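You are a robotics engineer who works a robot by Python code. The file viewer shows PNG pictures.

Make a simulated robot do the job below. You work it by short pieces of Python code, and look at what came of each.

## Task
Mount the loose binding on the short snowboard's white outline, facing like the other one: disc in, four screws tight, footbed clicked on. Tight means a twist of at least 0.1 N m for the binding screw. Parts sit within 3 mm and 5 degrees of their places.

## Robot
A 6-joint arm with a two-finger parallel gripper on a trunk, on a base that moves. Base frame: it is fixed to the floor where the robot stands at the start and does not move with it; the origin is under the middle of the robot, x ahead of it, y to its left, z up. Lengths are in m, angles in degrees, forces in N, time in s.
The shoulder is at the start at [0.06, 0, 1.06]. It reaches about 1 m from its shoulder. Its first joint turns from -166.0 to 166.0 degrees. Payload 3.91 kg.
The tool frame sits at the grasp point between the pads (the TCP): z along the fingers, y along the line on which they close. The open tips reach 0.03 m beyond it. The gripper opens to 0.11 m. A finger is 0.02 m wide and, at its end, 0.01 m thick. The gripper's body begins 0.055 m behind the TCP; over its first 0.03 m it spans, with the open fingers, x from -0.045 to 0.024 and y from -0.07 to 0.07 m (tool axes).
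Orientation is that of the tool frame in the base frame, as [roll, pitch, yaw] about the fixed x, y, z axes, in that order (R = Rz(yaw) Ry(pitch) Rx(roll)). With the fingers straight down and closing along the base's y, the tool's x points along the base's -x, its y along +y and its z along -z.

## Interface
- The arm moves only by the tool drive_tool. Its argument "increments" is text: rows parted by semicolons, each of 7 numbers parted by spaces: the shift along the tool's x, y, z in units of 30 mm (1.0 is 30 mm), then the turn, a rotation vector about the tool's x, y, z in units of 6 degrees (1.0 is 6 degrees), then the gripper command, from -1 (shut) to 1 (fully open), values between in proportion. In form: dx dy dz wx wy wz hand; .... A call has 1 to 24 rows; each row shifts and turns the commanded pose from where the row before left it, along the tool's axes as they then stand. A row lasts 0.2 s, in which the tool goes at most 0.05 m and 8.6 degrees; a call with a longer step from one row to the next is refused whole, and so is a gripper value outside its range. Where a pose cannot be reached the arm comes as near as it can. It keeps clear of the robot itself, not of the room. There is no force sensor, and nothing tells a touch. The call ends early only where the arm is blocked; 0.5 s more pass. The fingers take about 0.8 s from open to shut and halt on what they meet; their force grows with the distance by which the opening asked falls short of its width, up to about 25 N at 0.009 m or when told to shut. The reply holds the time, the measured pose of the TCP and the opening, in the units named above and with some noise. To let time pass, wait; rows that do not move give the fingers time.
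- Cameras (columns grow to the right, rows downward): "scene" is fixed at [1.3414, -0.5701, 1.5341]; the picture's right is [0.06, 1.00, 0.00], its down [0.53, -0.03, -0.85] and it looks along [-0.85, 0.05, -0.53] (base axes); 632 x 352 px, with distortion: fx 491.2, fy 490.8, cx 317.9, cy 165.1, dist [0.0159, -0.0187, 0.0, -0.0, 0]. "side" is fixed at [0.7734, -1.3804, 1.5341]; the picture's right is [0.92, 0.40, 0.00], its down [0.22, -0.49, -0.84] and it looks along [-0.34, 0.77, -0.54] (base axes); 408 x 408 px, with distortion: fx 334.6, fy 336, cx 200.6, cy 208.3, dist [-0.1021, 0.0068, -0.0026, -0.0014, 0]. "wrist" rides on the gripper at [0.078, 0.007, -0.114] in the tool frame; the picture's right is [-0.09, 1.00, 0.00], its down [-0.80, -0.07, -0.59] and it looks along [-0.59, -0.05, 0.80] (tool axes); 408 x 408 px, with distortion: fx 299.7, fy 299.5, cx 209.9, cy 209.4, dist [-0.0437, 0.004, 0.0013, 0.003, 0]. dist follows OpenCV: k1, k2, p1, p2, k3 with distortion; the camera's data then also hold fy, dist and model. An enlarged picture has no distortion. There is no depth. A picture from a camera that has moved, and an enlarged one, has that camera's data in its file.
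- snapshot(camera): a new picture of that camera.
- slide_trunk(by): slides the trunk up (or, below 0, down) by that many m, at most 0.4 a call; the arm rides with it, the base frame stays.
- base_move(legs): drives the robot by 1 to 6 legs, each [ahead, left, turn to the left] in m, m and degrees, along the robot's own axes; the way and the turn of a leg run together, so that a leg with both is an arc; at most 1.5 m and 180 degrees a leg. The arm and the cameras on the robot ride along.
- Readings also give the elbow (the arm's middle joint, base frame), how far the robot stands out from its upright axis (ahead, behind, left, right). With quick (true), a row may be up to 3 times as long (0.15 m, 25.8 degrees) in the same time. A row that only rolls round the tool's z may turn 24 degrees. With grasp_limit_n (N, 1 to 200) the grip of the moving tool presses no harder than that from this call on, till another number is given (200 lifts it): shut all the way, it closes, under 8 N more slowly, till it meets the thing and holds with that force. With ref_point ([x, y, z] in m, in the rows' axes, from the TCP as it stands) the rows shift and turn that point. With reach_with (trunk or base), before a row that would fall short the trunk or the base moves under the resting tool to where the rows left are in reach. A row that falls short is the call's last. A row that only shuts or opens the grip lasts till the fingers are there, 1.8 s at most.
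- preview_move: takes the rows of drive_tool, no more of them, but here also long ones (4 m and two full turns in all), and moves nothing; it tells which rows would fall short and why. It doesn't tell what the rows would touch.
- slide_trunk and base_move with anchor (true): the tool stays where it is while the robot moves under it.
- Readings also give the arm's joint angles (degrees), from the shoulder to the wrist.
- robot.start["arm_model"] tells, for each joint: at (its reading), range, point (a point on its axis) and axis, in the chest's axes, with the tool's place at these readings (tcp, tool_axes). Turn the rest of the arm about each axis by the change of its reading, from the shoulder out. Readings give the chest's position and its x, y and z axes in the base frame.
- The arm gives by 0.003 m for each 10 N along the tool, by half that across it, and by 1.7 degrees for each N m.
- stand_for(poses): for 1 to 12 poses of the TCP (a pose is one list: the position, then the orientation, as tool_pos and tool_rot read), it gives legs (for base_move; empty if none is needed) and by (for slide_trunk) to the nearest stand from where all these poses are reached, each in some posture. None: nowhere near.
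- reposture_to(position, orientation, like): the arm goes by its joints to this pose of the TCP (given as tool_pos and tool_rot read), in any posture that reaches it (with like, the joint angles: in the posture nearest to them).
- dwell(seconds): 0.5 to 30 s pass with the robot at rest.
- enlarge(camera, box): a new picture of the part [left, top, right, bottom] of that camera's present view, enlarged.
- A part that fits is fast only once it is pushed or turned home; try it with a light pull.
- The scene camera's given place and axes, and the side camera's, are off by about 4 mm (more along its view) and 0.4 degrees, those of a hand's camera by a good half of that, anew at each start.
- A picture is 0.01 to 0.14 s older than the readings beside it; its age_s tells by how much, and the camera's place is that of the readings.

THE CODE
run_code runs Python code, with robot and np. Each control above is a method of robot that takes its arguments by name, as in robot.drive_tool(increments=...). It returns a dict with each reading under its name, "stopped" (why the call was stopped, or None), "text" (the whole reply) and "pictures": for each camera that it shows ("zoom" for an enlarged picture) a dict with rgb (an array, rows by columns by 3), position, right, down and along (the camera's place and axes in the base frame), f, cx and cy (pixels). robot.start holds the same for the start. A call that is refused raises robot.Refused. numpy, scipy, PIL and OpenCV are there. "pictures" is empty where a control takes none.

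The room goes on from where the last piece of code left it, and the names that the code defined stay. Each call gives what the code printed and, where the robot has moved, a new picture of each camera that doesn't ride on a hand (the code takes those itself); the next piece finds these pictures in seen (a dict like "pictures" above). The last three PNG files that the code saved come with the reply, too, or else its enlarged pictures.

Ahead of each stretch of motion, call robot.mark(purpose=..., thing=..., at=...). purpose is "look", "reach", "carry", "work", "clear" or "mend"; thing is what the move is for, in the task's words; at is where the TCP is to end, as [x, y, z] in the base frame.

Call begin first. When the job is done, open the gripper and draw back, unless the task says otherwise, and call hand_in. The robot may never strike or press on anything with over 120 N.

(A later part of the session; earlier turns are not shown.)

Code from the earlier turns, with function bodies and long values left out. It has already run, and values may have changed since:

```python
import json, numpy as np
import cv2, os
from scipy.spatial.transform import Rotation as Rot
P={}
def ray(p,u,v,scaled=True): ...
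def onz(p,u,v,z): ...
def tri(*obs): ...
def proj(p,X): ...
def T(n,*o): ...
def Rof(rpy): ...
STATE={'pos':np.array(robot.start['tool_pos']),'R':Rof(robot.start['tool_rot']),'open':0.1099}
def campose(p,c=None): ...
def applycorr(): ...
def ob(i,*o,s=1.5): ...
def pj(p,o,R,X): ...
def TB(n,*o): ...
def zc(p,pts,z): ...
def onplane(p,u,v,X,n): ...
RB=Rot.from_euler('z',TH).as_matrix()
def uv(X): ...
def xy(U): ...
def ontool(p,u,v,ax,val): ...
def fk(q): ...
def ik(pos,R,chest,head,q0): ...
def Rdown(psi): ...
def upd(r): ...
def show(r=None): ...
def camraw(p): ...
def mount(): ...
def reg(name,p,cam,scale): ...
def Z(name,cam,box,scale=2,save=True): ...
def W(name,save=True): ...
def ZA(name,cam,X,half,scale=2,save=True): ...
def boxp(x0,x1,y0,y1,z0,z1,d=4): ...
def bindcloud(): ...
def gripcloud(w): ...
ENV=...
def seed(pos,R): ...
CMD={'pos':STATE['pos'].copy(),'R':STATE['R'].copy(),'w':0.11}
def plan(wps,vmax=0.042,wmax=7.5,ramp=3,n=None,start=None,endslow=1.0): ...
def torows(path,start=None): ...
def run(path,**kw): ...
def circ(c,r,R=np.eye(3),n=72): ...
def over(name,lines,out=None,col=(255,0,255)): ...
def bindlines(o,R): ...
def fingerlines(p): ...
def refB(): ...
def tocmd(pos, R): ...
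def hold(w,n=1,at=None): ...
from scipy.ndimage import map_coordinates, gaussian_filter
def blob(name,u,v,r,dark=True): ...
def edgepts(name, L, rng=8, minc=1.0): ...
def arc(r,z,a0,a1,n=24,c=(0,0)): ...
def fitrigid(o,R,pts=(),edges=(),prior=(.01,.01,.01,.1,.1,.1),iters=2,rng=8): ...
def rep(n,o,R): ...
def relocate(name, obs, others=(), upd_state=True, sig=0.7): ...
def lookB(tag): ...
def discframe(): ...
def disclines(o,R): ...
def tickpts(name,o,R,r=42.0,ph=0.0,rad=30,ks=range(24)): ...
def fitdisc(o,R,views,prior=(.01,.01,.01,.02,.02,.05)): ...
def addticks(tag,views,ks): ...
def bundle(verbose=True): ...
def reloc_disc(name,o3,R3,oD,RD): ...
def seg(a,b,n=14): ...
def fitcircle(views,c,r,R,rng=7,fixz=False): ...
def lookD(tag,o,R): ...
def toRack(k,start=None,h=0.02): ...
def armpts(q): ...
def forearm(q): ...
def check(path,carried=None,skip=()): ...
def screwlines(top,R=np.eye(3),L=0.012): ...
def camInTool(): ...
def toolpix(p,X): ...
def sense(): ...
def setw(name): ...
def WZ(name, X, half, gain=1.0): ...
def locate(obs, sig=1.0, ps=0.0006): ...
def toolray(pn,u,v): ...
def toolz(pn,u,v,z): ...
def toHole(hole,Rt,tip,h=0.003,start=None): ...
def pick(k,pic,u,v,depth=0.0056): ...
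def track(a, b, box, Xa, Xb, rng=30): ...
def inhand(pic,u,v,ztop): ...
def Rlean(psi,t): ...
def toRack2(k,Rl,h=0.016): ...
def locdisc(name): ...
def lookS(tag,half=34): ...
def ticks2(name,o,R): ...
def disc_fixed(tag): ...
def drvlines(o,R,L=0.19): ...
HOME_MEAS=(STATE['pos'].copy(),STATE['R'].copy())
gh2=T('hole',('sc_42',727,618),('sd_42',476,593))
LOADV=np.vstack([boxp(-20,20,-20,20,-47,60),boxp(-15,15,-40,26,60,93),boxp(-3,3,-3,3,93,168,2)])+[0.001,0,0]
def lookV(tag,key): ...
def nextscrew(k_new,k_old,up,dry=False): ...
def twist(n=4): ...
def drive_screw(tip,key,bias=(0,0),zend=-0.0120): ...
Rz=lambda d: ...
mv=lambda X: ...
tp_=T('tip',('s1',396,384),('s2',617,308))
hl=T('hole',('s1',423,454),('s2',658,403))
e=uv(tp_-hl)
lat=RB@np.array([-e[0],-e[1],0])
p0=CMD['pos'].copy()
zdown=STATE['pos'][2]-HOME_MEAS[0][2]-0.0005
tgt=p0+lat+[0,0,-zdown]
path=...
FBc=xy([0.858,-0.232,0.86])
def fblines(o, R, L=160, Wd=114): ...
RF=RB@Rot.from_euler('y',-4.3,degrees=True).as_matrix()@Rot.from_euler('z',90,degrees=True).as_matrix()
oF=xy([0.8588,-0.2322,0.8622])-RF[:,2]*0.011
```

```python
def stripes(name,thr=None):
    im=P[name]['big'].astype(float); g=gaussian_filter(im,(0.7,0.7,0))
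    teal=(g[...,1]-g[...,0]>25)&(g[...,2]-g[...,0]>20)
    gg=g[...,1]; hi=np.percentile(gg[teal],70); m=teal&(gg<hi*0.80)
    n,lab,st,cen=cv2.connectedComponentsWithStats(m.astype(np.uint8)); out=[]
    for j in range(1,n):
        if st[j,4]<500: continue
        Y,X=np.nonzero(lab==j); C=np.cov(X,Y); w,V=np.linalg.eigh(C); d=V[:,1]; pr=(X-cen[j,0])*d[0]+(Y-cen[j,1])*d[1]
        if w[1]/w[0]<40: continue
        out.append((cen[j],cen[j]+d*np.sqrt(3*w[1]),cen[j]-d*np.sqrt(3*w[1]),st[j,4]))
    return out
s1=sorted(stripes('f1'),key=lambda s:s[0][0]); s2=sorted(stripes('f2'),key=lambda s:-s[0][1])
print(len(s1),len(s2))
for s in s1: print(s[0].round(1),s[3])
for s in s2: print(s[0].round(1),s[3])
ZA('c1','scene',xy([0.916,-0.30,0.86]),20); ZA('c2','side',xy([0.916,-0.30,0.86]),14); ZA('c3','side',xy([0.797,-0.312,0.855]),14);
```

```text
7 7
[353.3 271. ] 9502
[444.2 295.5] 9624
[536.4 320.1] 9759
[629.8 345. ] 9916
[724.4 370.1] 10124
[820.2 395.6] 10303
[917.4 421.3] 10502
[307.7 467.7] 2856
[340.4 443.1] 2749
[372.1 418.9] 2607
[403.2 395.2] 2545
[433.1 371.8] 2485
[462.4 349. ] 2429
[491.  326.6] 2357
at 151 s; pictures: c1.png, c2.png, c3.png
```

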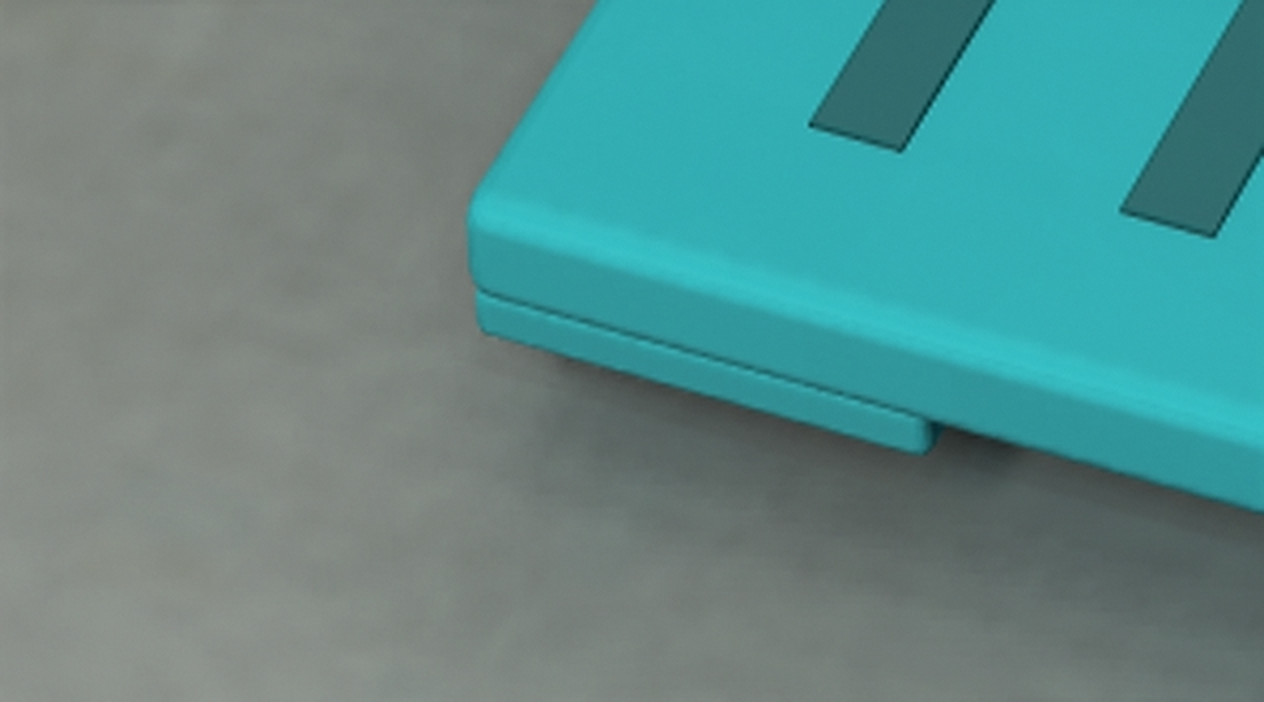

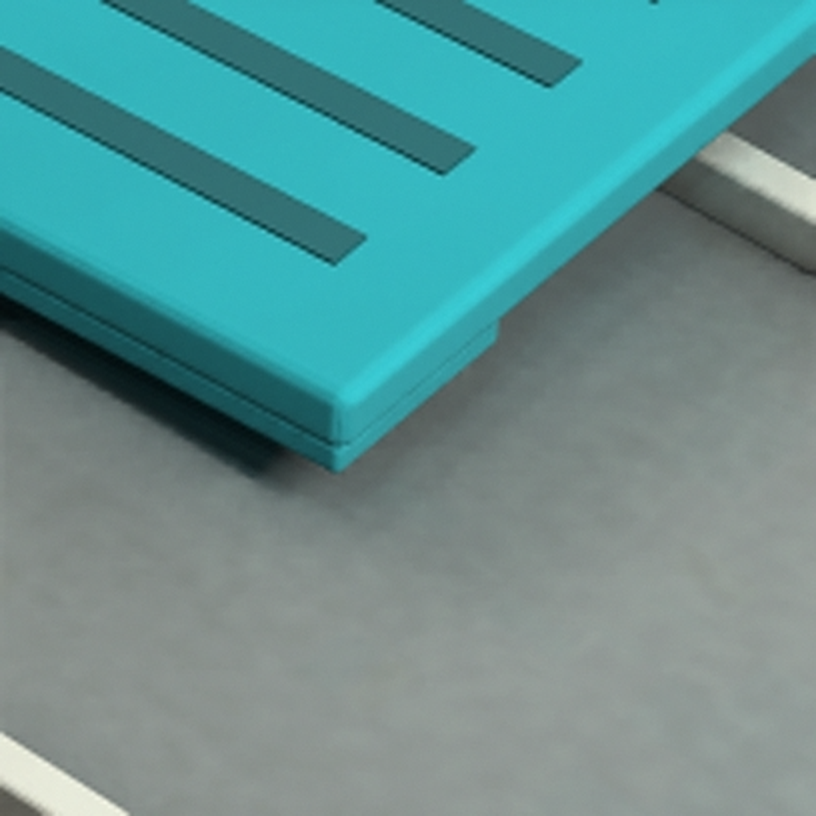

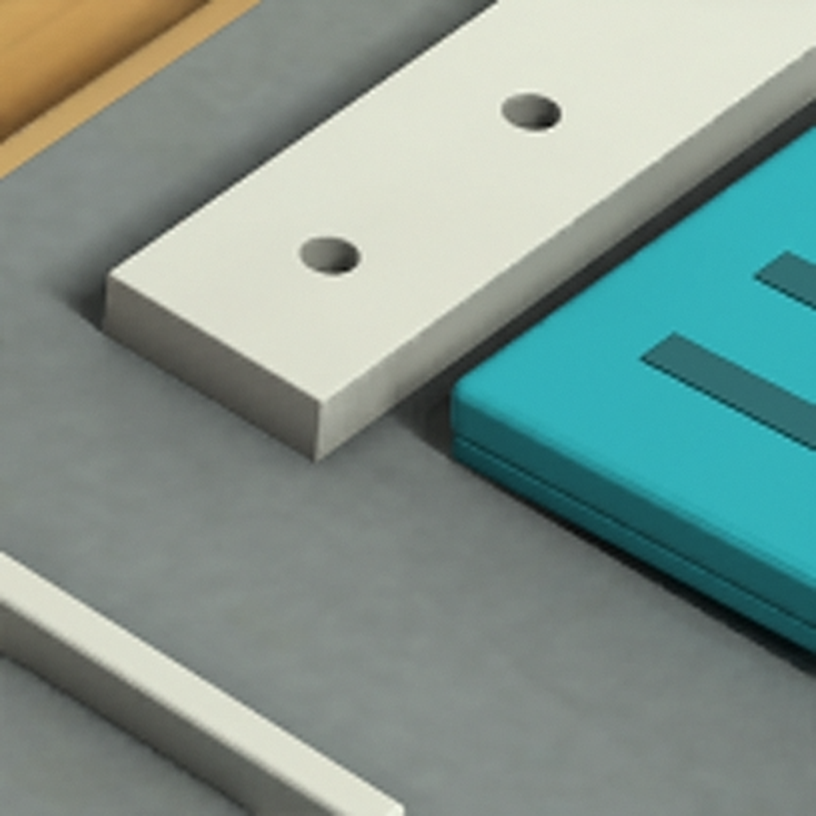

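```python
def corners(name,s):
    # four corners of a stripe from its mask's min-area polygon
    pass
A=[];B=[]
for a,b in zip(s1,s2):
    ea=sorted([a[1],a[2]],key=lambda q:q[1]); eb=sorted([b[1],b[2]],key=lambda q:q[1])
    Xn,e1=tri(('f1',*ea[0]),('f2',*eb[0])); Xf,e2=tri(('f1',*ea[1]),('f2',*eb[1])); A.append(Xn);B.append(Xf)
    print((uv(Xn)*1000).round(1),(uv(Xf)*1000).round(1),e1,e2,np.linalg.norm(Xf-Xn).round(4))
for n_,o_ in {'stripeA':(('c1',808,125),('c2',334,265)),'stripeB':(('c1',902,151),('c2',367,238)),'standoff outer bottom':(('c1',481,335),('c2',339,474)),'standoff inner bottom':(('c1',930,457),('c2',498,338)),'seam':(('c1',477,290),('c2',340,445))}.items():
    X,e=tri(*o_); print(n_,(uv(X)*1000).round(1),e)
for n_,o_ in {'rack top -v':(('f1',351,41),('c3',322,401)),'rack bot -v':(('f1',353,71),('c3',317,462)),'rack top +v':(('f1',1004,197),('f2',337,265))}.items():
    X,e=tri(*o_); print(n_,(uv(X)*1000).round(1),e)
ZA('c4','scene',xy([0.96,-0.238,0.853]),34); ZA('c5','side',xy([0.95,-0.238,0.853]),20);
```

```text
[ 812.8 -290.9  860.5] [ 902.9 -291.9  867.1] [0.2, 0.2] [0.3, 0.3] 0.0904
[ 813.  -270.9  860.5] [ 903.3 -271.9  867.2] [0.2, 0.2] [0.2, 0.2] 0.0905
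[ 813.5 -250.9  860.6] [ 903.3 -251.9  867.1] [0.0, 0.0] [0.3, 0.3] 0.09
[ 813.6 -230.9  860.6] [ 903.6 -231.8  867.1] [0.1, 0.1] [0.2, 0.2] 0.0902
[ 813.7 -210.8  860.5] [ 903.7 -211.8  867.1] [0.1, 0.1] [0.3, 0.3] 0.0903
[ 813.8 -190.9  860.5] [ 903.8 -191.8  867. ] [0.1, 0.1] [0.3, 0.3] 0.0902
[ 813.8 -170.8  860.4] [ 904.  -171.8  867. ] [0.2, 0.2] [0.3, 0.3] 0.0904
stripeA [ 902.6 -294.8  866.9] [0.0, 0.0]
stripeB [ 902.6 -288.7  866.8] [0.0, 0.0]
standoff outer bottom [ 915.5 -310.7  857. ] [0.1, 0.1]
standoff inner bottom [ 915.6 -281.8  857.2] [0.0, 0.0]
seam [ 915.1 -310.8  860.6] [0.2, 0.2]
rack top -v [ 791.4 -321.   857.2] [0.0, 0.0]
rack bot -v [ 791.6 -320.8  848.5] [0.1, 0.1]
rack top +v [ 790.7 -173.1  856.9] [0.1, 0.1]
at 151 s; pictures: c4.png, c5.png
```

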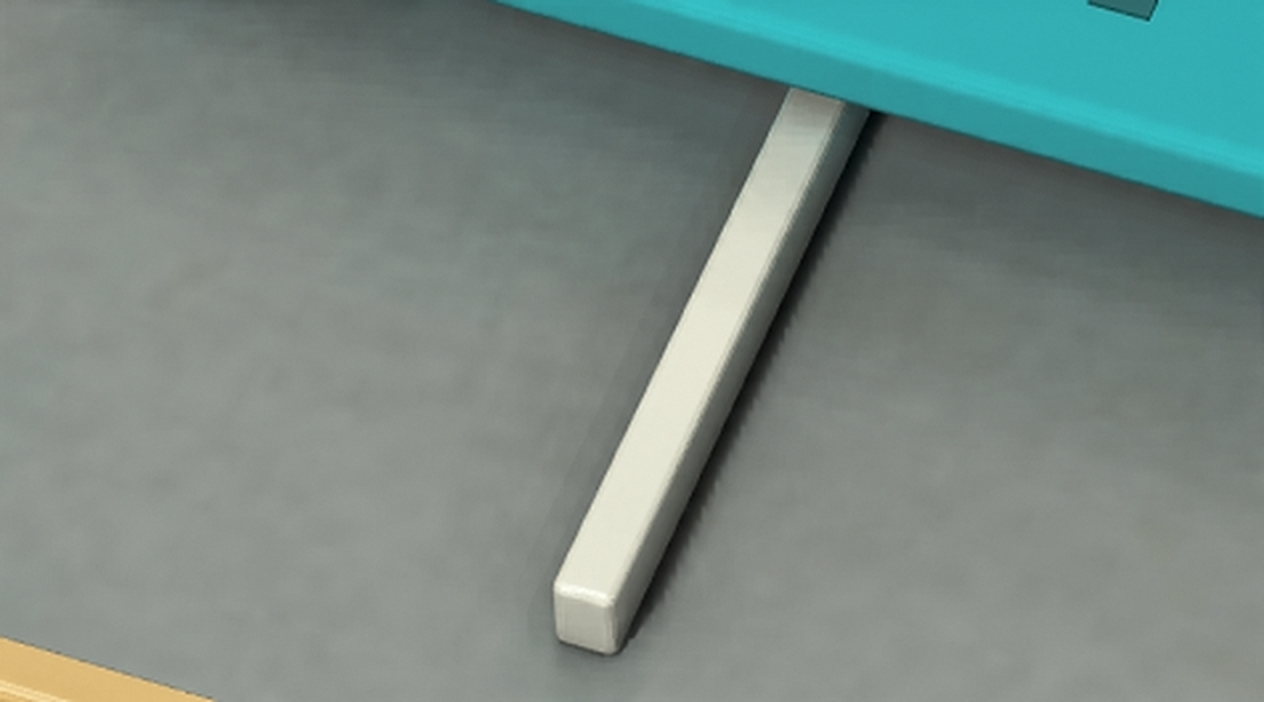

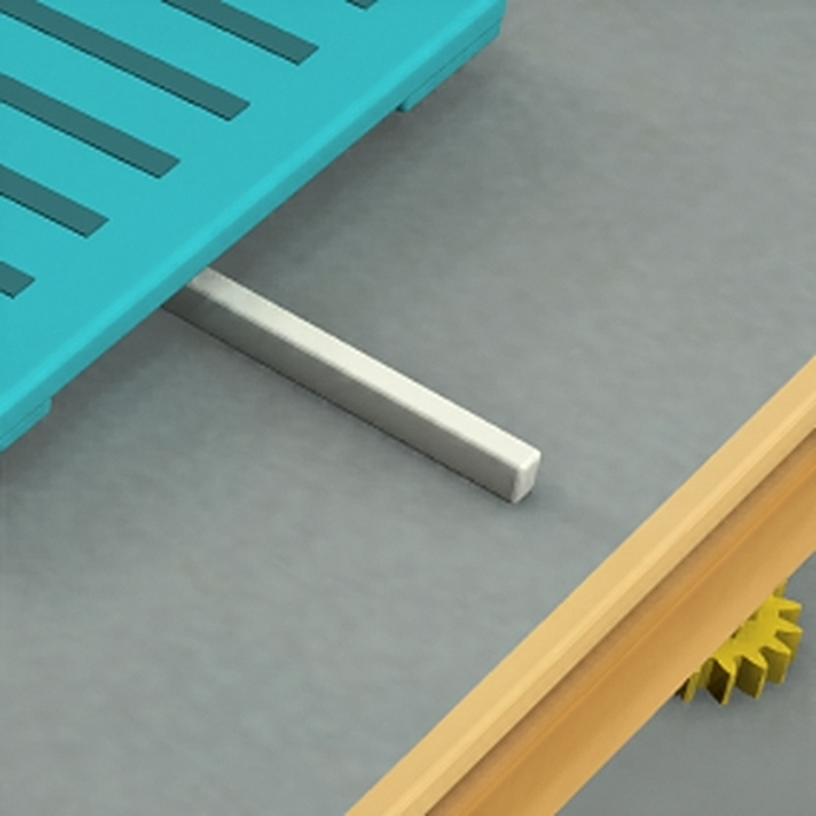

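```python
for n_,o_ in {'rail end top -v':(('c4',555,588),('c5',517,472)),'rail end top +v':(('c4',615,600),('c5',541,452)),'rail end bot -v':(('c4',557,641),('c5',515,504))}.items():
    X,e=tri(*o_); print(n_,(uv(X)*1000).round(1),e); 
zr=X[2]; zt=tri(('c4',555,588),('c5',517,472))[0][2]
print('rail near fb', uv(onz('c4',790,90,zt))*1000, uv(onz('c4',845,102,zt))*1000)
ZT=0.8486; UR=0.7910; VG=-0.2205; AL=8.0
Rx=lambda d:Rot.from_euler('x',d,degrees=True).as_matrix()
Rf=Rdown(-89.8)@Rx(-AL); print(RB.T@Rf)
def tcpF(Fu,Fz,w,v=VG,R=None):
    R=Rf if R is None else R
    return xy([Fu,v,ZT+Fz])+R[:,1]*w/2-R[:,2]*0.030
def cornerB(th,so=3.7,tt=10.7,hr=8.5):
    t=np.radians(th); b=min(hr*np.tan(t),tt*np.sin(t))
    return np.array([b+114*np.cos(t)-so*np.sin(t),114*np.sin(t)+so*np.cos(t)])/1000
def tipfor(th,ov,pre):
    c=cornerB(th); t=np.radians(th); a=np.radians(AL)
    return c-pre*np.array([np.cos(t),np.sin(t)])-ov*np.array([np.sin(a),np.cos(a)])
for th in [3.6,10,20,30,40,50,60,70,82]: print(th,cornerB(th)*1000,tipfor(th,0.006,0.003)*1000)
W0=0.104
hover=tcpF(0.9215,0.034,W0)
p0=CMD['pos']; u0=uv(p0)
wps=[(p0+xy([-0.006,0,0.004]),None,0.075),(p0+xy([-0.035,0.003,0.045]),None,0.085),(xy([0.76,-0.76,1.115]),Rdown(190),0.095),(xy([0.80,-0.55,1.11]),Rdown(228)@Rx(-3),W0),(xy([0.855,-0.30,1.02]),Rdown(263)@Rx(-7),W0),(hover+[0,0,0.035]+xy([0,-0.006,0]),Rf,W0),(hover,Rf,W0)]
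path=plan(wps,vmax=0.046,wmax=8,ramp=3,endslow=1.2); print(len(path))
# the driver standing in its hole
ENV['green']=LOADV@STATE['R'].T+STATE['pos']
st=(CMD['pos'],CMD['R'],0.075)
fine=plan(wps,vmax=0.012,wmax=3,ramp=1,start=st); check(fine,skip=('drivers',)); check(fine[:25],skip=('green',))
arc_=[(tcpF(UR+f_[0],f_[1],W0),Rf,W0) for f_ in [tipfor(th,0.006,0.003) for th in np.linspace(3.6,64,20)]]
check(arc_,skip=('fb',))
```

```text
rail end top -v [ 970.5 -240.7  855.2] [0.1, 0.1]
rail end top +v [ 970.8 -234.9  856. ] [0.1, 0.1]
rail end bot -v [ 971.3 -240.4  849. ] [0.1, 0.1]
rail near fb [ 912.3102 -241.0164  855.1592] [ 911.972  -235.6415  855.1592]
[[ 0.0035 -0.9903 -0.1392]
 [-1.     -0.0035 -0.0005]
 [ 0.      0.1392 -0.9903]]
3.6 [114.0775  10.8508] [110.2484   4.7208]
10 [113.1244  23.4397] [109.3349  16.9771]
20 [108.9532  42.4672] [105.2991  35.4995]
30 [101.7844  60.2043] [98.3513 52.7627]
40 [91.8286 76.1122] [88.6954 68.2422]
50 [78.6401 89.7074] [75.8767 81.4676]
60 [ 63.0622 100.5769] [60.7271 92.0372]
70 [ 45.5681 108.3904] [43.707  99.6297]
82 [ 22.7976 113.4055] [ 21.5451 104.4931]
21
clearances {('grip', 'green'): (0.0012, 8), ('grip', 'new'): (0.0355, 28), ('grip', 'fb'): (0.0162, 65), ('forearm', 'mounted'): (0.0615, 65)} ik err 0.0 q end [  2.  80.   0.  21.   3.  87. -70.]
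clearances {('grip', 'drivers'): (0.0487, 0), ('grip', 'new'): (0.0505, 24)} ik err 0.0 q end [ 35.  51.   0.  49.   1.  82. -48.]
clearances {('forearm', 'mounted'): (0.0421, 0), ('grip', 'mounted'): (0.0549, 19)} ik err 0.0 q end [  0.  64.   0.  46.   3.  78. -69.]
at 151 s; pictures: none, as the robot has not moved
```

```python
print((LOADV.min(0)*1000).round(0),(LOADV.max(0)*1000).round(0))
wps=[(p0+xy([-0.010,0,0.006]),None,0.08),(p0+xy([-0.045,0.002,0.045]),None,0.09),(p0+xy([-0.052,0.03,0.085]),None,0.095),(xy([0.755,-0.72,1.122]),Rdown(194),0.10),(xy([0.80,-0.55,1.115]),Rdown(228)@Rx(-3),W0),(xy([0.855,-0.30,1.02]),Rdown(263)@Rx(-7),W0),(hover+[0,0,0.035]+xy([0,-0.006,0]),Rf,W0),(hover,Rf,W0)]
rel=[(p0.copy(),CMD['R'].copy(),0.075)]
st=rel[-1]
path=rel+plan(wps,vmax=0.046,wmax=8,ramp=3,endslow=1.2,start=st); print(len(path))
fine=plan(wps,vmax=0.008,wmax=3,ramp=1,start=st); check(fine[2:],skip=('drivers',))
low=plan([(tcpF(0.9215,0.005,W0),None,None)],start=path[-1],n=2)
pv=robot.preview_move(increments='; '.join(torows(path+low[-1:]))); print(pv['text'])
print(uv(hover))
```

```text
[-19. -40. -47.] [ 21.  26. 168.]
22
clearances {('grip', 'green'): (0.0144, 0), ('grip', 'new'): (0.0382, 42), ('grip', 'fb'): (0.0162, 97), ('forearm', 'mounted'): (0.0615, 97)} ik err 0.0 q end [  2.  80.   0.  21.   3.  87. -70.]
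every row is in reach
[ 0.8742 -0.2207  0.9195]
at 151 s; pictures: scene, side
```

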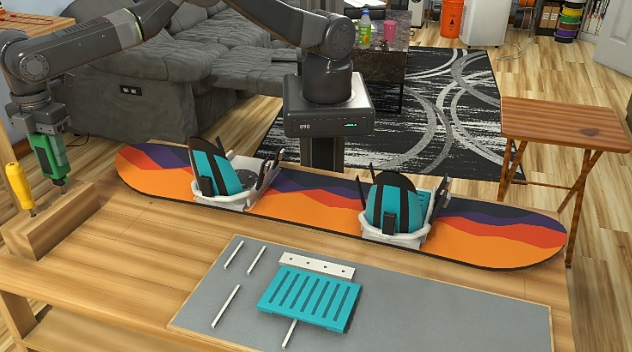

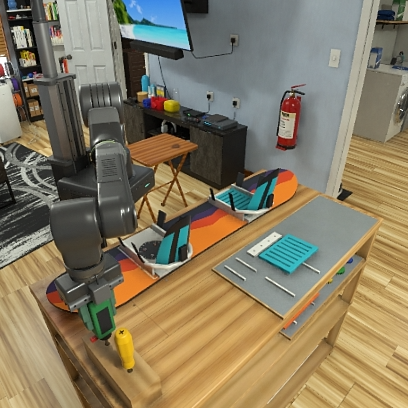

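```python
robot.mark(purpose='clear',thing='power screwdriver',at=[float(x) for x in p0])
r=run(rel)
robot.mark(purpose='reach',thing='footbed',at=[float(x) for x in hover])
r=run(path[1:])
W('w0'); ZA('s1','side',xy([0.87,-0.225,0.88]),40); ZA('s2','scene',xy([0.88,-0.225,0.88]),64)
for nm in ['w0','s1','s2']: over(nm,fingerlines(nm))
```

```text
t 151.5 stopped None uv [ 0.7934 -0.8282  1.02  ] psi -179.57 z-axis [ 0.0087  0.0018 -1.    ] open 0.0751 q [50.6, 69.5, 0.0, 27.0, 0.3, 83.0, -28.4]
  meas uv [ 0.7935 -0.8277  1.02  ] meas-cmd mm [0.39 0.25 4.47] deg [-0.38 -0.4  -0.06]
t 156.8 stopped None uv [ 0.8747 -0.2212  0.9199] psi -89.77 z-axis [-0.1374 -0.0023 -0.9905] open 0.1038 q [2.4, 79.6, 0.0, 21.6, 2.6, 86.1, -70.3]
  meas uv [ 0.875  -0.2211  0.9204] meas-cmd mm [ 0.83 -0.44  0.81] deg [-0.1  -0.1   0.03]
at 157 s; pictures: scene, side, w0.png, s1.png, s2.png
```

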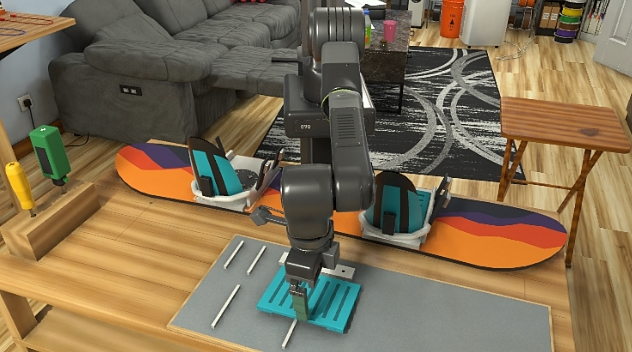

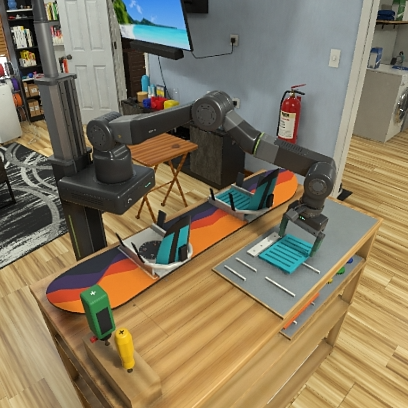

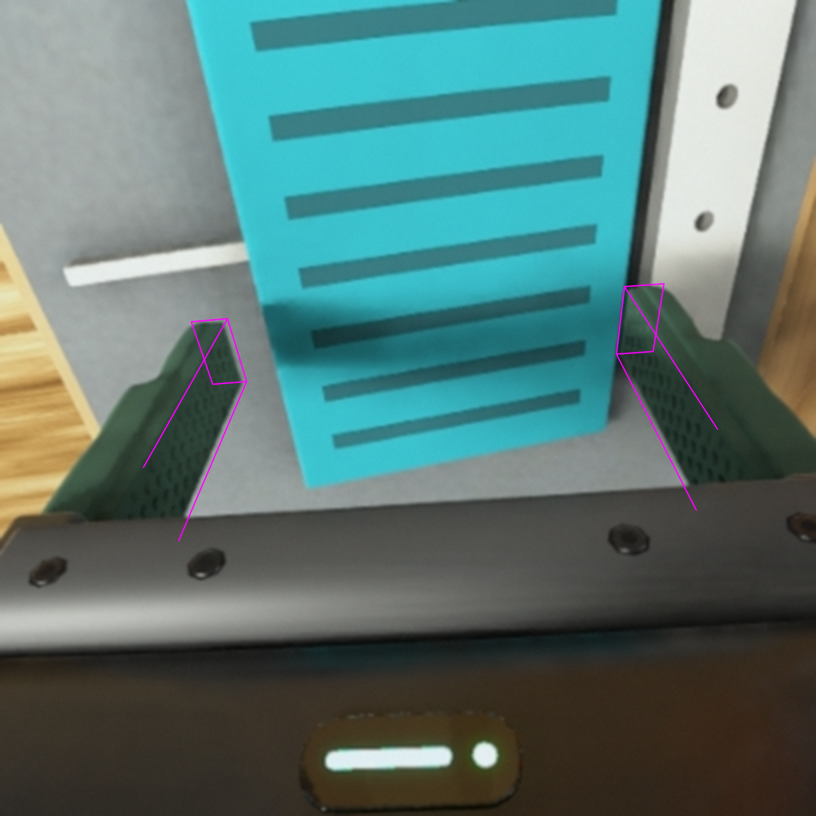

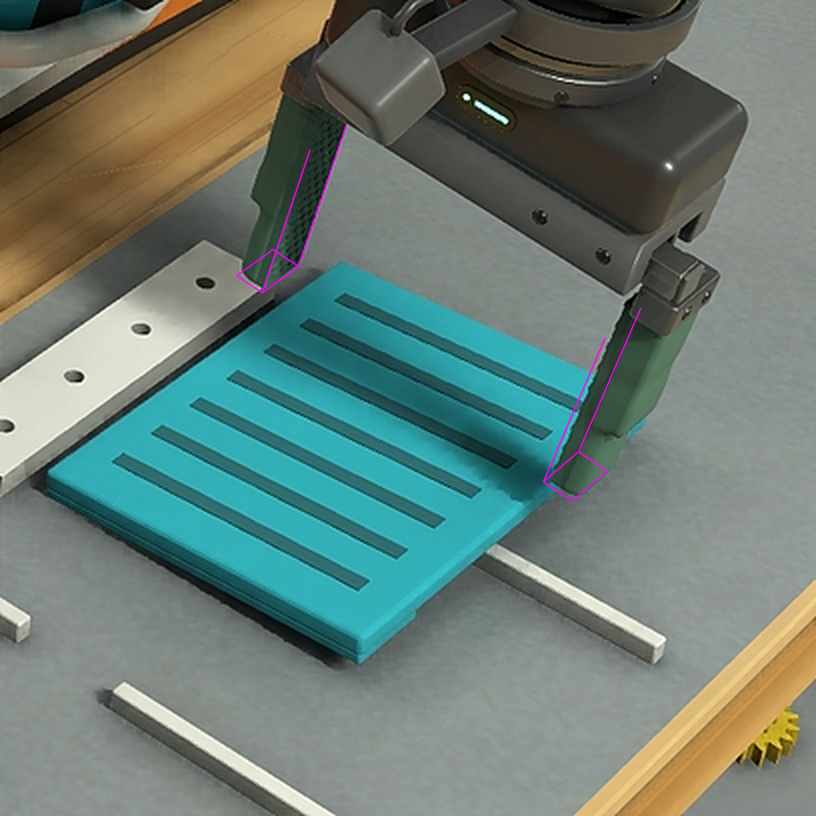

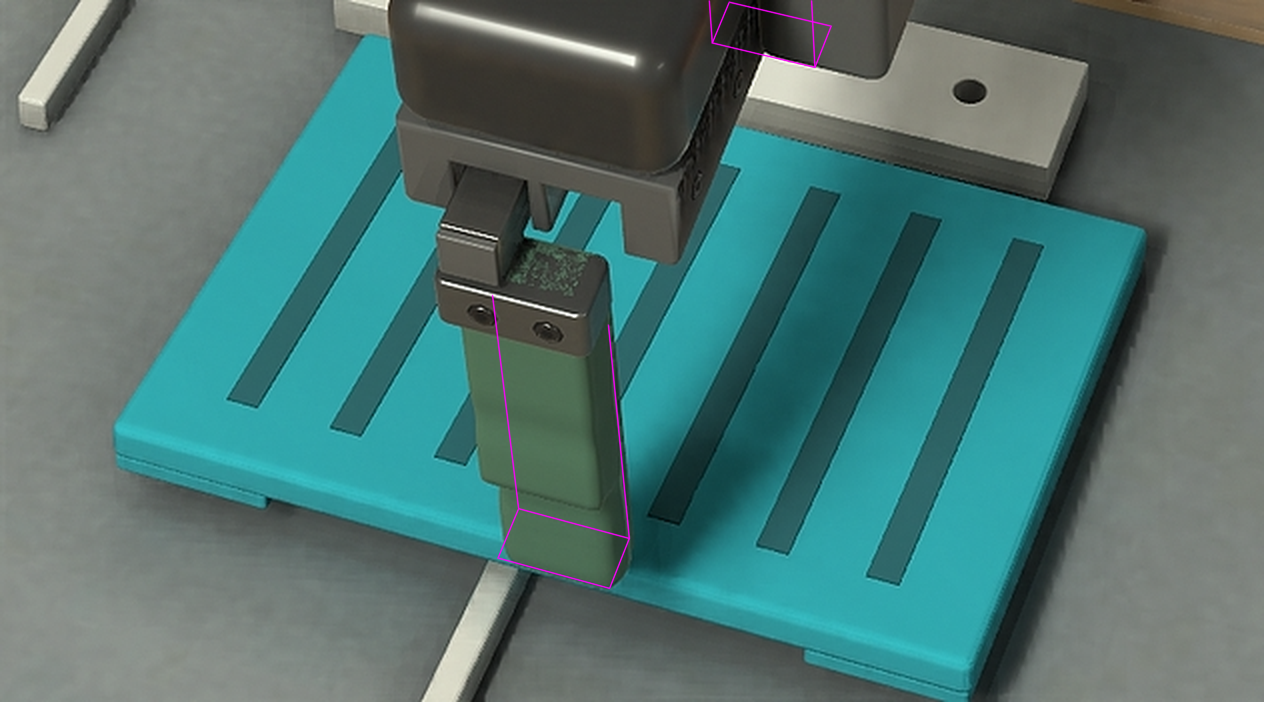

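```python
def seg3(a,b,n): return np.linspace(a,b,n)/1000
STR=[]
for k_ in range(-3,4):
    x_=20*k_
    for s_ in(-3,3): STR.append(seg3([x_+s_,-40,0],[x_+s_,40,0],7))
    for s_ in(-45,45): STR.append(seg3([x_-1.5,s_,0],[x_+1.5,s_,0],3))
def strlines(o,R):
    f=lambda Q:np.array(Q,float)/1000@R.T+o
    L=[f([(20*k+3,45,0),(20*k+3,-45,0),(20*k-3,-45,0),(20*k-3,45,0),(20*k+3,45,0)]) for k in range(-3,4)]
    return L+[f([(80,57,z),(80,-57,z),(-80,-57,z),(-80,57,z),(80,57,z)]) for z in(-0.2,-7.2)]
RF=RB@Rot.from_euler('z',-0.55,degrees=True).as_matrix()@Rot.from_euler('y',-4.17,degrees=True).as_matrix()@Rot.from_euler('z',90,degrees=True).as_matrix(); oF=xy([0.8585,-0.2314,0.8638])
oF,RF=fitrigid(oF,RF,edges=[(n,L) for n in('f1','f2') for L in STR],rng=5)
def repF(o,R):
    Q=RB.T@R; print('fb',(uv(o)*1000).round(1),'x axis',Q[:,0].round(3),'y axis',Q[:,1].round(3),'tilt',np.degrees(np.arccos(Q[2,2])).round(1))
repF(oF,RF)
# where the wrist camera sees it, from the fused reading
o_,R_=fitrigid(oF,RF,edges=[('w0',L) for L in STR],rng=9,prior=(.003,.003,.003,.004,.004,.004),iters=3); repF(o_,R_)
print('wrist view minus still view',uv(o_-oF)*1000)
over('w0',strlines(o_,R_))
```

```text
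fit rms 0.28 n 286 pt res []
fb [ 858.2 -231.3  863.9] x axis [0.01 1.   0.  ] y axis [-0.998  0.01  -0.068] tilt 3.9
fit rms 0.16 n 143 pt res []
fb [ 858.  -232.6  864.6] x axis [ 0.009  1.    -0.001] y axis [-0.998  0.009 -0.069] tilt 3.9
wrist view minus still view [-0.1726 -1.2566  0.6807]
at 157 s; pictures: w0.png
```

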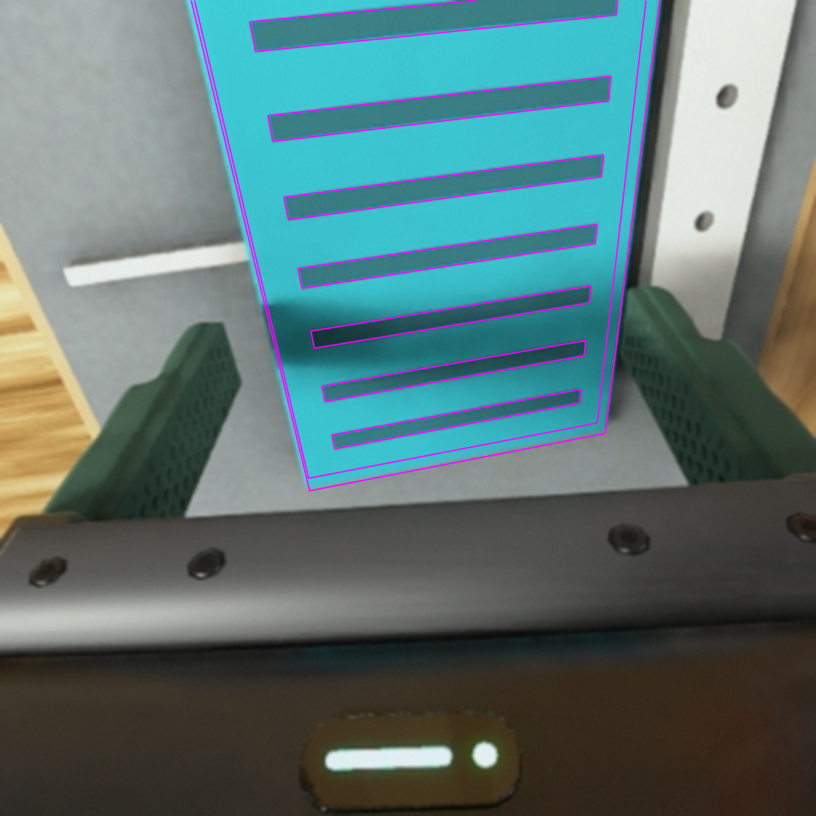

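```python
corr=oF-o_; STATE['pos']=STATE['pos']+corr; print('off',uv(STATE['pos']-CMD['pos'])*1000)
Z('wl','wrist',[60,90,180,210],save=False); setw('wl'); Z('wr','wrist',[250,90,370,210],save=False); setw('wr')
for nm in('wl','wr'):
    o2,R2=fitrigid(oF,RF,edges=[(nm,L) for L in STR if 0<proj(nm,oF+RF@L[len(L)//2])[0]<816 and 0<proj(nm,oF+RF@L[len(L)//2])[1]<816],rng=9,prior=(.001,.001,.0005,.002,.002,.002)); print(uv(o2-oF)*1000)
    f=lambda Q:np.array(Q,float)/1000@R2.T+o2
    over(nm,strlines(o2,R2)[:7]+[f([(80,s*w_,-0.8),(-80,s*w_,-0.8)]) for s in(-1,1) for w_ in(57,59)]+fingerlines(nm))
```

```text
off [1.001  0.8124 0.1244]
fit rms 0.09 n 18 pt res []
[-0.1446  0.0013 -0.0037]
fit rms 0.05 n 18 pt res []
[ 0.0571 -0.0005 -0.006 ]
at 157 s; pictures: wl.png, wr.png
```

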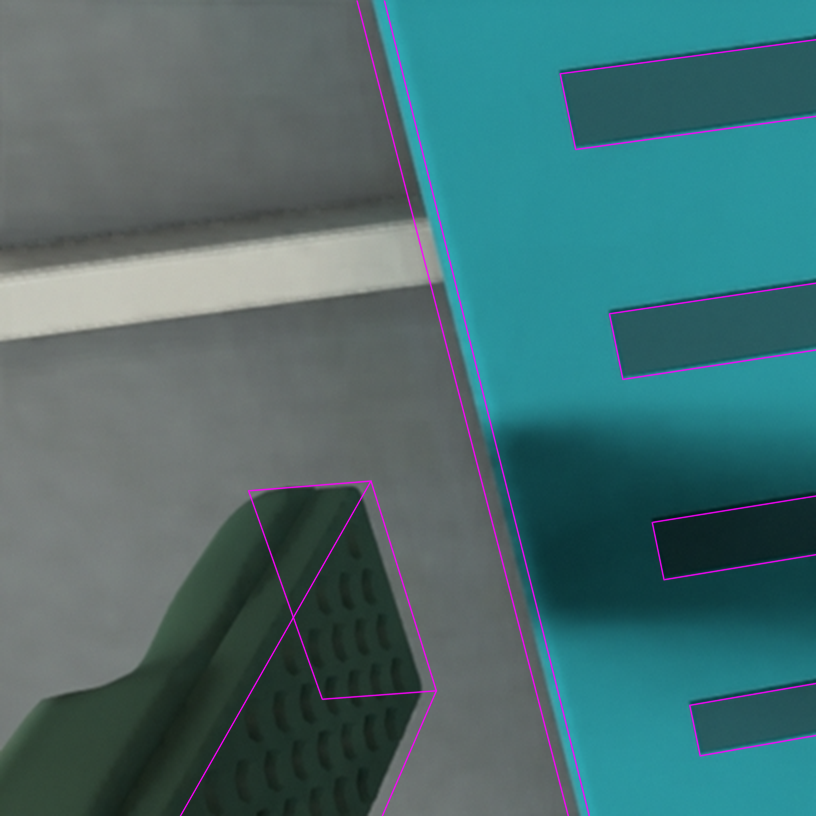

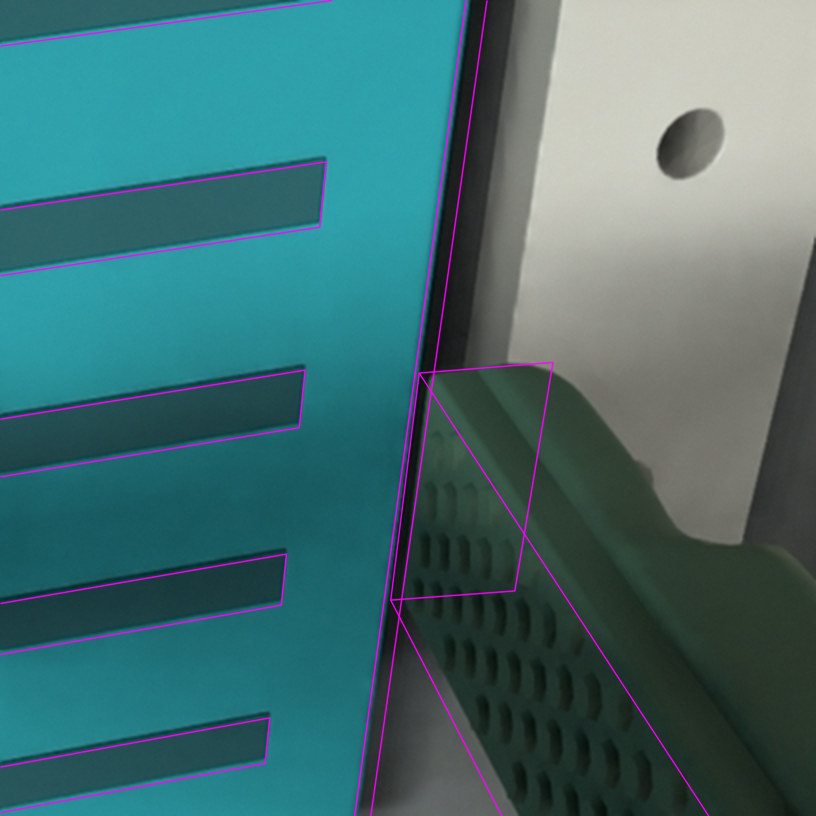

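```python
OFF=STATE['pos']-CMD['pos']; dRo=STATE['R']@CMD['R'].T; Rfc=dRo.T@Rf
cF=lambda Fu,Fz,w=W0:tcpF(Fu,Fz,w)-OFF
f0=tipfor(3.6,0.006,0.0025)
wps=[(cF(0.9212,0.018),Rfc,None),(cF(0.9200,0.0075),None,None),(cF(0.9165,0.0052),None,None),(cF(UR+f0[0],f0[1]),None,None)]
path=plan(wps,vmax=0.007,ramp=2,endslow=2); print(len(path),[ (uv(p_[0]+OFF-tcpF(0,0,W0,v=0))*1000).round(1) for p_ in path])
robot.mark(purpose='work',thing='footbed',at=[float(x) for x in path[-1][0]])
r=run(path)
def lookF(tag,X=None,o=None,R=None):
    X=oF if X is None else X
    W('w'+tag); ZA('d'+tag,'side',X+[0,0,0.01],36); ZA('c'+tag,'scene',X+[0,0,0.01],64)
lookF('0')
```

```text
10 [array([ 922.4, -219.8,   32.5]), array([ 922. , -220.2,   27.6]), array([ 921.5, -220.5,   21.1]), array([ 920.9, -220.5,   14.5]), array([ 920.2, -220.5,    8. ]), array([ 914.9, -220.5,    5.1]), array([ 909.1, -220.5,    4.8]), array([ 905. , -220.5,    4.8]), array([ 902.6, -220.5,    4.8]), array([ 901.7, -220.5,    4.8])]
t 159.0 stopped None uv [ 0.8591 -0.2223  0.8938] psi -89.67 z-axis [-0.1253 -0.0025 -0.9921] open 0.1059 q [1.9, 77.8, 0.0, 30.3, 2.5, 78.6, -70.2]
  meas uv [ 0.8584 -0.2224  0.8932] meas-cmd mm [ 4.99 -0.95  3.02] deg [-0.18 -0.89  0.11]
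at 159 s; pictures: scene, side, w0.png, d0.png, c0.png
```

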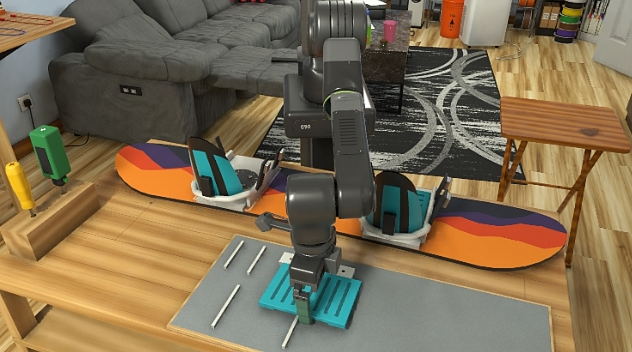

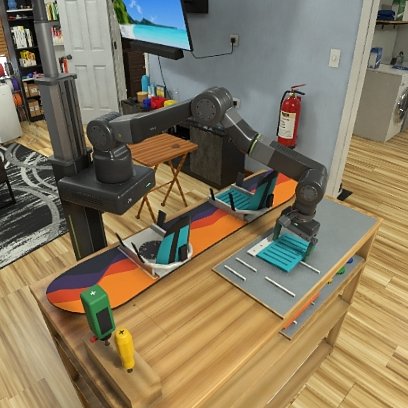

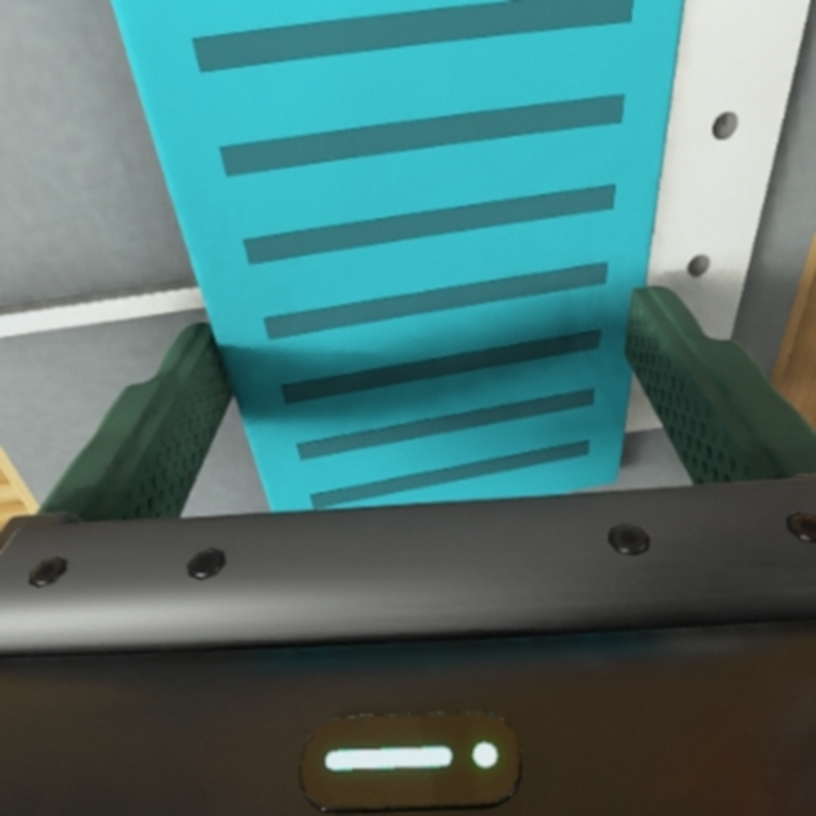

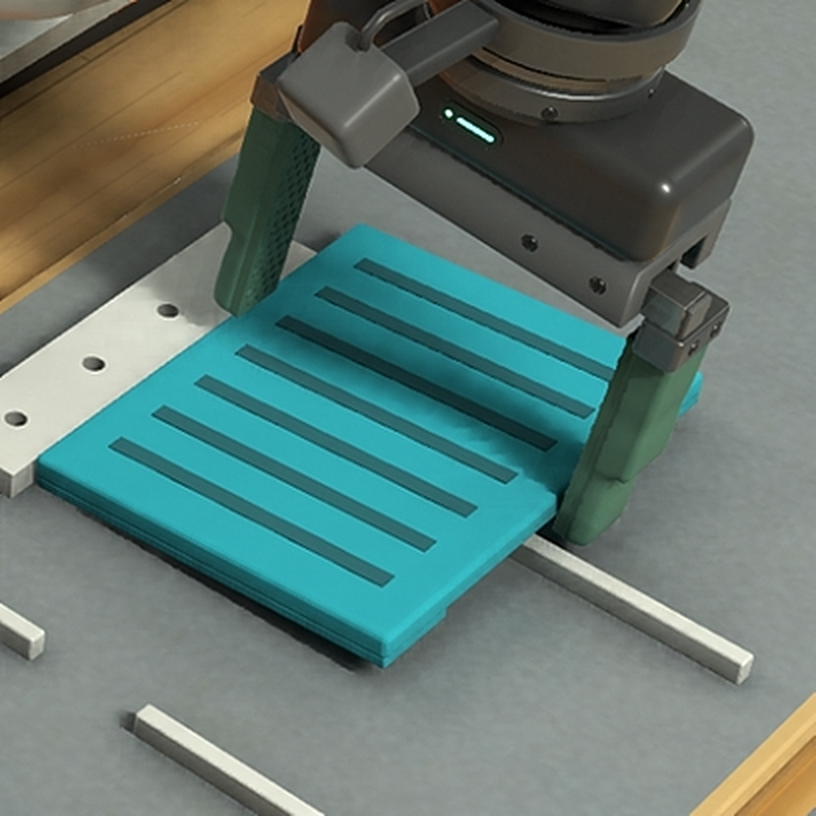

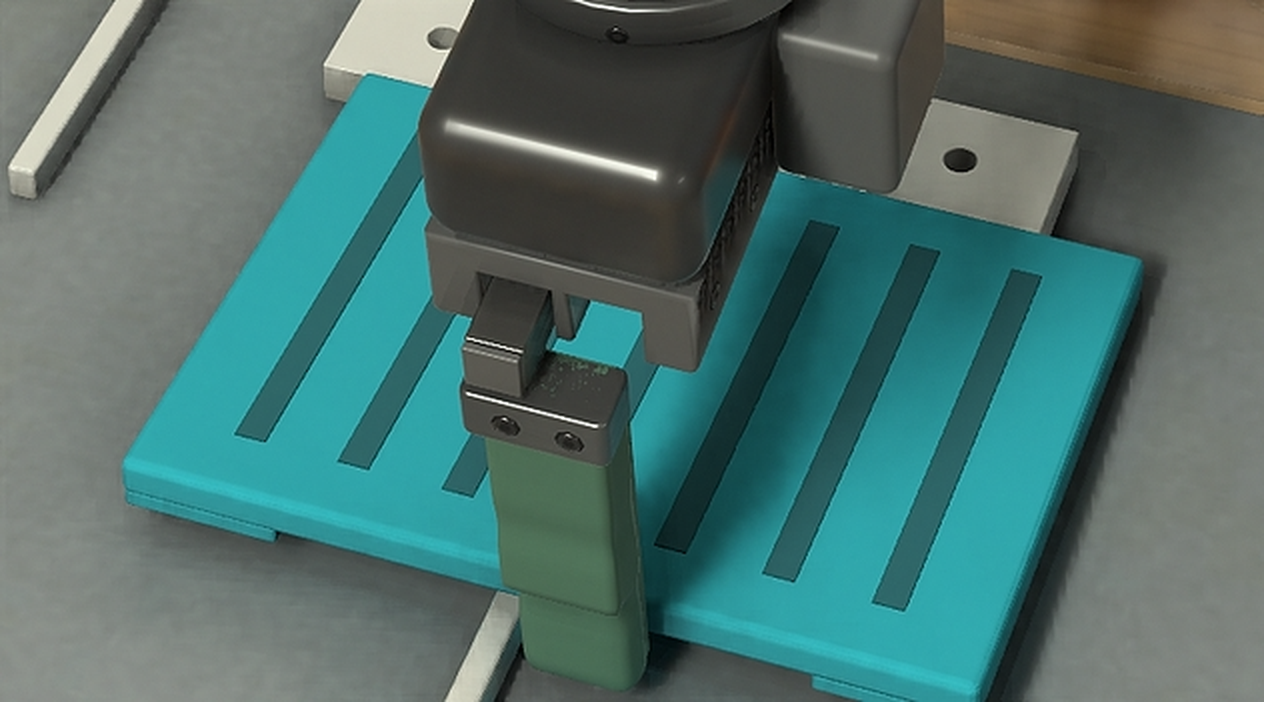

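```python
def vis(nm,o,R,excl=()):
    H_,W_=P[nm]['big'].shape[:2]; out=[]
    for L in STR:
        q=np.array([proj(nm,o+R@X) for X in L])
        if (q[:,0]>12).all() and (q[:,1]>12).all() and (q[:,0]<W_-12).all() and (q[:,1]<H_-12).all():
            c=P[nm]['big'][q[:,1].astype(int),q[:,0].astype(int)].astype(float)
            ok=(c[:,1]-c[:,0]>15)&(c[:,2]-c[:,0]>15)&(abs(c[:,2]-c[:,1])<0.25*c[:,1])
            if ok.sum()>=3: out.append((nm,L[ok]))
    return out
def fitF(names,o,R,rng=10,prior=(.01,.01,.01,.1,.1,.1)):
    for it in range(2): o,R=fitrigid(o,R,edges=[e for n in names for e in vis(n,o,R)],rng=rng if it==0 else 5,prior=prior)
    repF(o,R); return o,R
# first guess from two stripe corners
Xa=T('a',('c0',234,435),('d0',384,586)); print(uv(Xa)*1000, 'was',uv(oF+RF@np.array([-0.063,-0.045,0]))*1000)
o1,R1=fitF(['c0','d0'],oF+(Xa-(oF+RF@np.array([-0.063,-0.045,0])))*[1,1,0.5],RF)
o2,R2=fitF(['w0'],o1,R1,prior=(.003,.003,.003,.004,.004,.004))
def state2d(o,R,corr=np.zeros(3)):
    for nm,X in {'near bottom':(0,57.6,-10.9),'near top':(0,57.6,-0.2),'far under corner':(10,-57.6,-7.2)}.items():
        q=uv(o+R@np.array(X)/1000); print(nm,((q-[UR,0,ZT])*1000).round(1))
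    F=STATE['pos']+corr+STATE['R']@np.array([0,-STATE['open']/2-0.001,0.03]); print('far tip',((uv(F)-[UR,0,ZT])*1000).round(1),'open',STATE['open'])
state2d(o1,R1,o1-o2)
over('d0',strlines(o1,R1)+fingerlines('d0'))
```

```text
a [ 0.7132 -0.6151  0.8674] [0.2, 0.2]
[ 894.4681 -294.7725  867.3635] was [ 902.4995 -294.7396  866.9231]
fit rms 0.33 n 229 pt res []
fit rms 0.33 n 227 pt res []
fb [ 848.9 -232.   863.8] x axis [-0.002  1.    -0.001] y axis [-0.998 -0.002 -0.067] tilt 3.8
fit rms 0.26 n 136 pt res []
fit rms 0.25 n 136 pt res []
fb [ 848.4 -233.7  863.6] x axis [-0.002  1.    -0.002] y axis [-0.998 -0.002 -0.069] tilt 4.0
near bottom [   1.2 -232.2    0.5]
near top [   0.4 -232.2   11.2]
far under corner [ 115.8 -221.9   11.8]
far tip [ 117.7 -220.6    8.2] open 0.1059
at 159 s; pictures: d0.png
```

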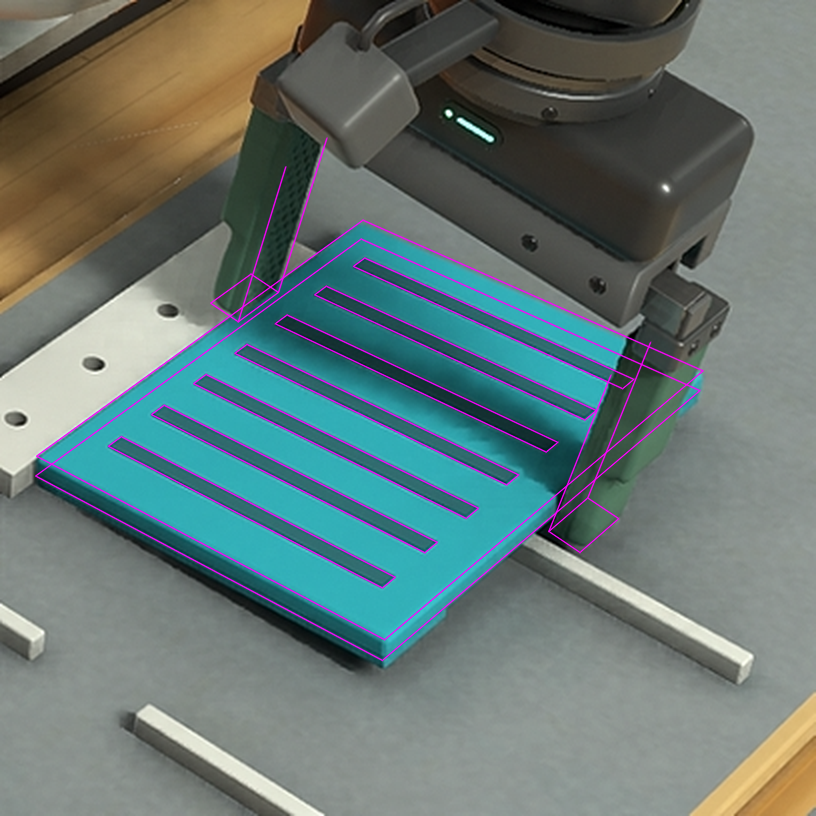

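```python
def cornerB(th,so=3.7,tt=10.7,hr=8.5,L=116):
    t=np.radians(th); b=min(hr*np.tan(t),tt*np.sin(t))
    return np.array([b+L*np.cos(t)-so*np.sin(t),L*np.sin(t)+so*np.cos(t)])/1000
def arcpose(th,ov,pre,w=W0):
    f_=tipfor(th,ov,pre); return (cF(UR+f_[0],f_[1],w),Rfc,w)
print(uv(arcpose(3.6,0.0062,0.0045)[0]-CMD['pos'])*1000)
ths=[4.5,6.5,10,14.5,19.5,24.5,29.5,34.5,39,42.5,44.5,45]
path=[arcpose(th,np.interp(th,[4,45],[0.0062,0.007]),np.interp(th,[4,45],[0.0044,0.0036])) for th in ths]
robot.mark(purpose='work',thing='footbed',at=[float(x) for x in path[-1][0]])
r=run(path)
def fbpose(th,v=-0.232):
    t=np.radians(th); b=min(8.5*np.tan(t),10.7*np.sin(t)); c=np.array([b+58*np.cos(t)-10.9*np.sin(t),58*np.sin(t)+10.9*np.cos(t)])/1000
    return xy([UR+c[0],v,ZT+c[1]]),RB@Rot.from_euler('y',-th,degrees=True).as_matrix()@Rot.from_euler('z',90,degrees=True).as_matrix()
og,Rg_=fbpose(45); lookF('0',og)
for nm in('w0','d0'): over(nm,strlines(og,Rg_))
```

```text
[-0.0278 -0.     -0.1981]
t 161.7 stopped None uv [ 0.8262 -0.221   0.962 ] psi -89.77 z-axis [-0.1374 -0.0023 -0.9905] open 0.1041 q [1.0, 68.5, 0.0, 38.8, 2.8, 80.0, -69.3]
  meas uv [ 0.8263 -0.2209  0.9619] meas-cmd mm [0.21 0.62 1.37] deg [-0.22 -0.21  0.03]
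at 162 s; pictures: scene, side, c0.png, w0.png, d0.png
```

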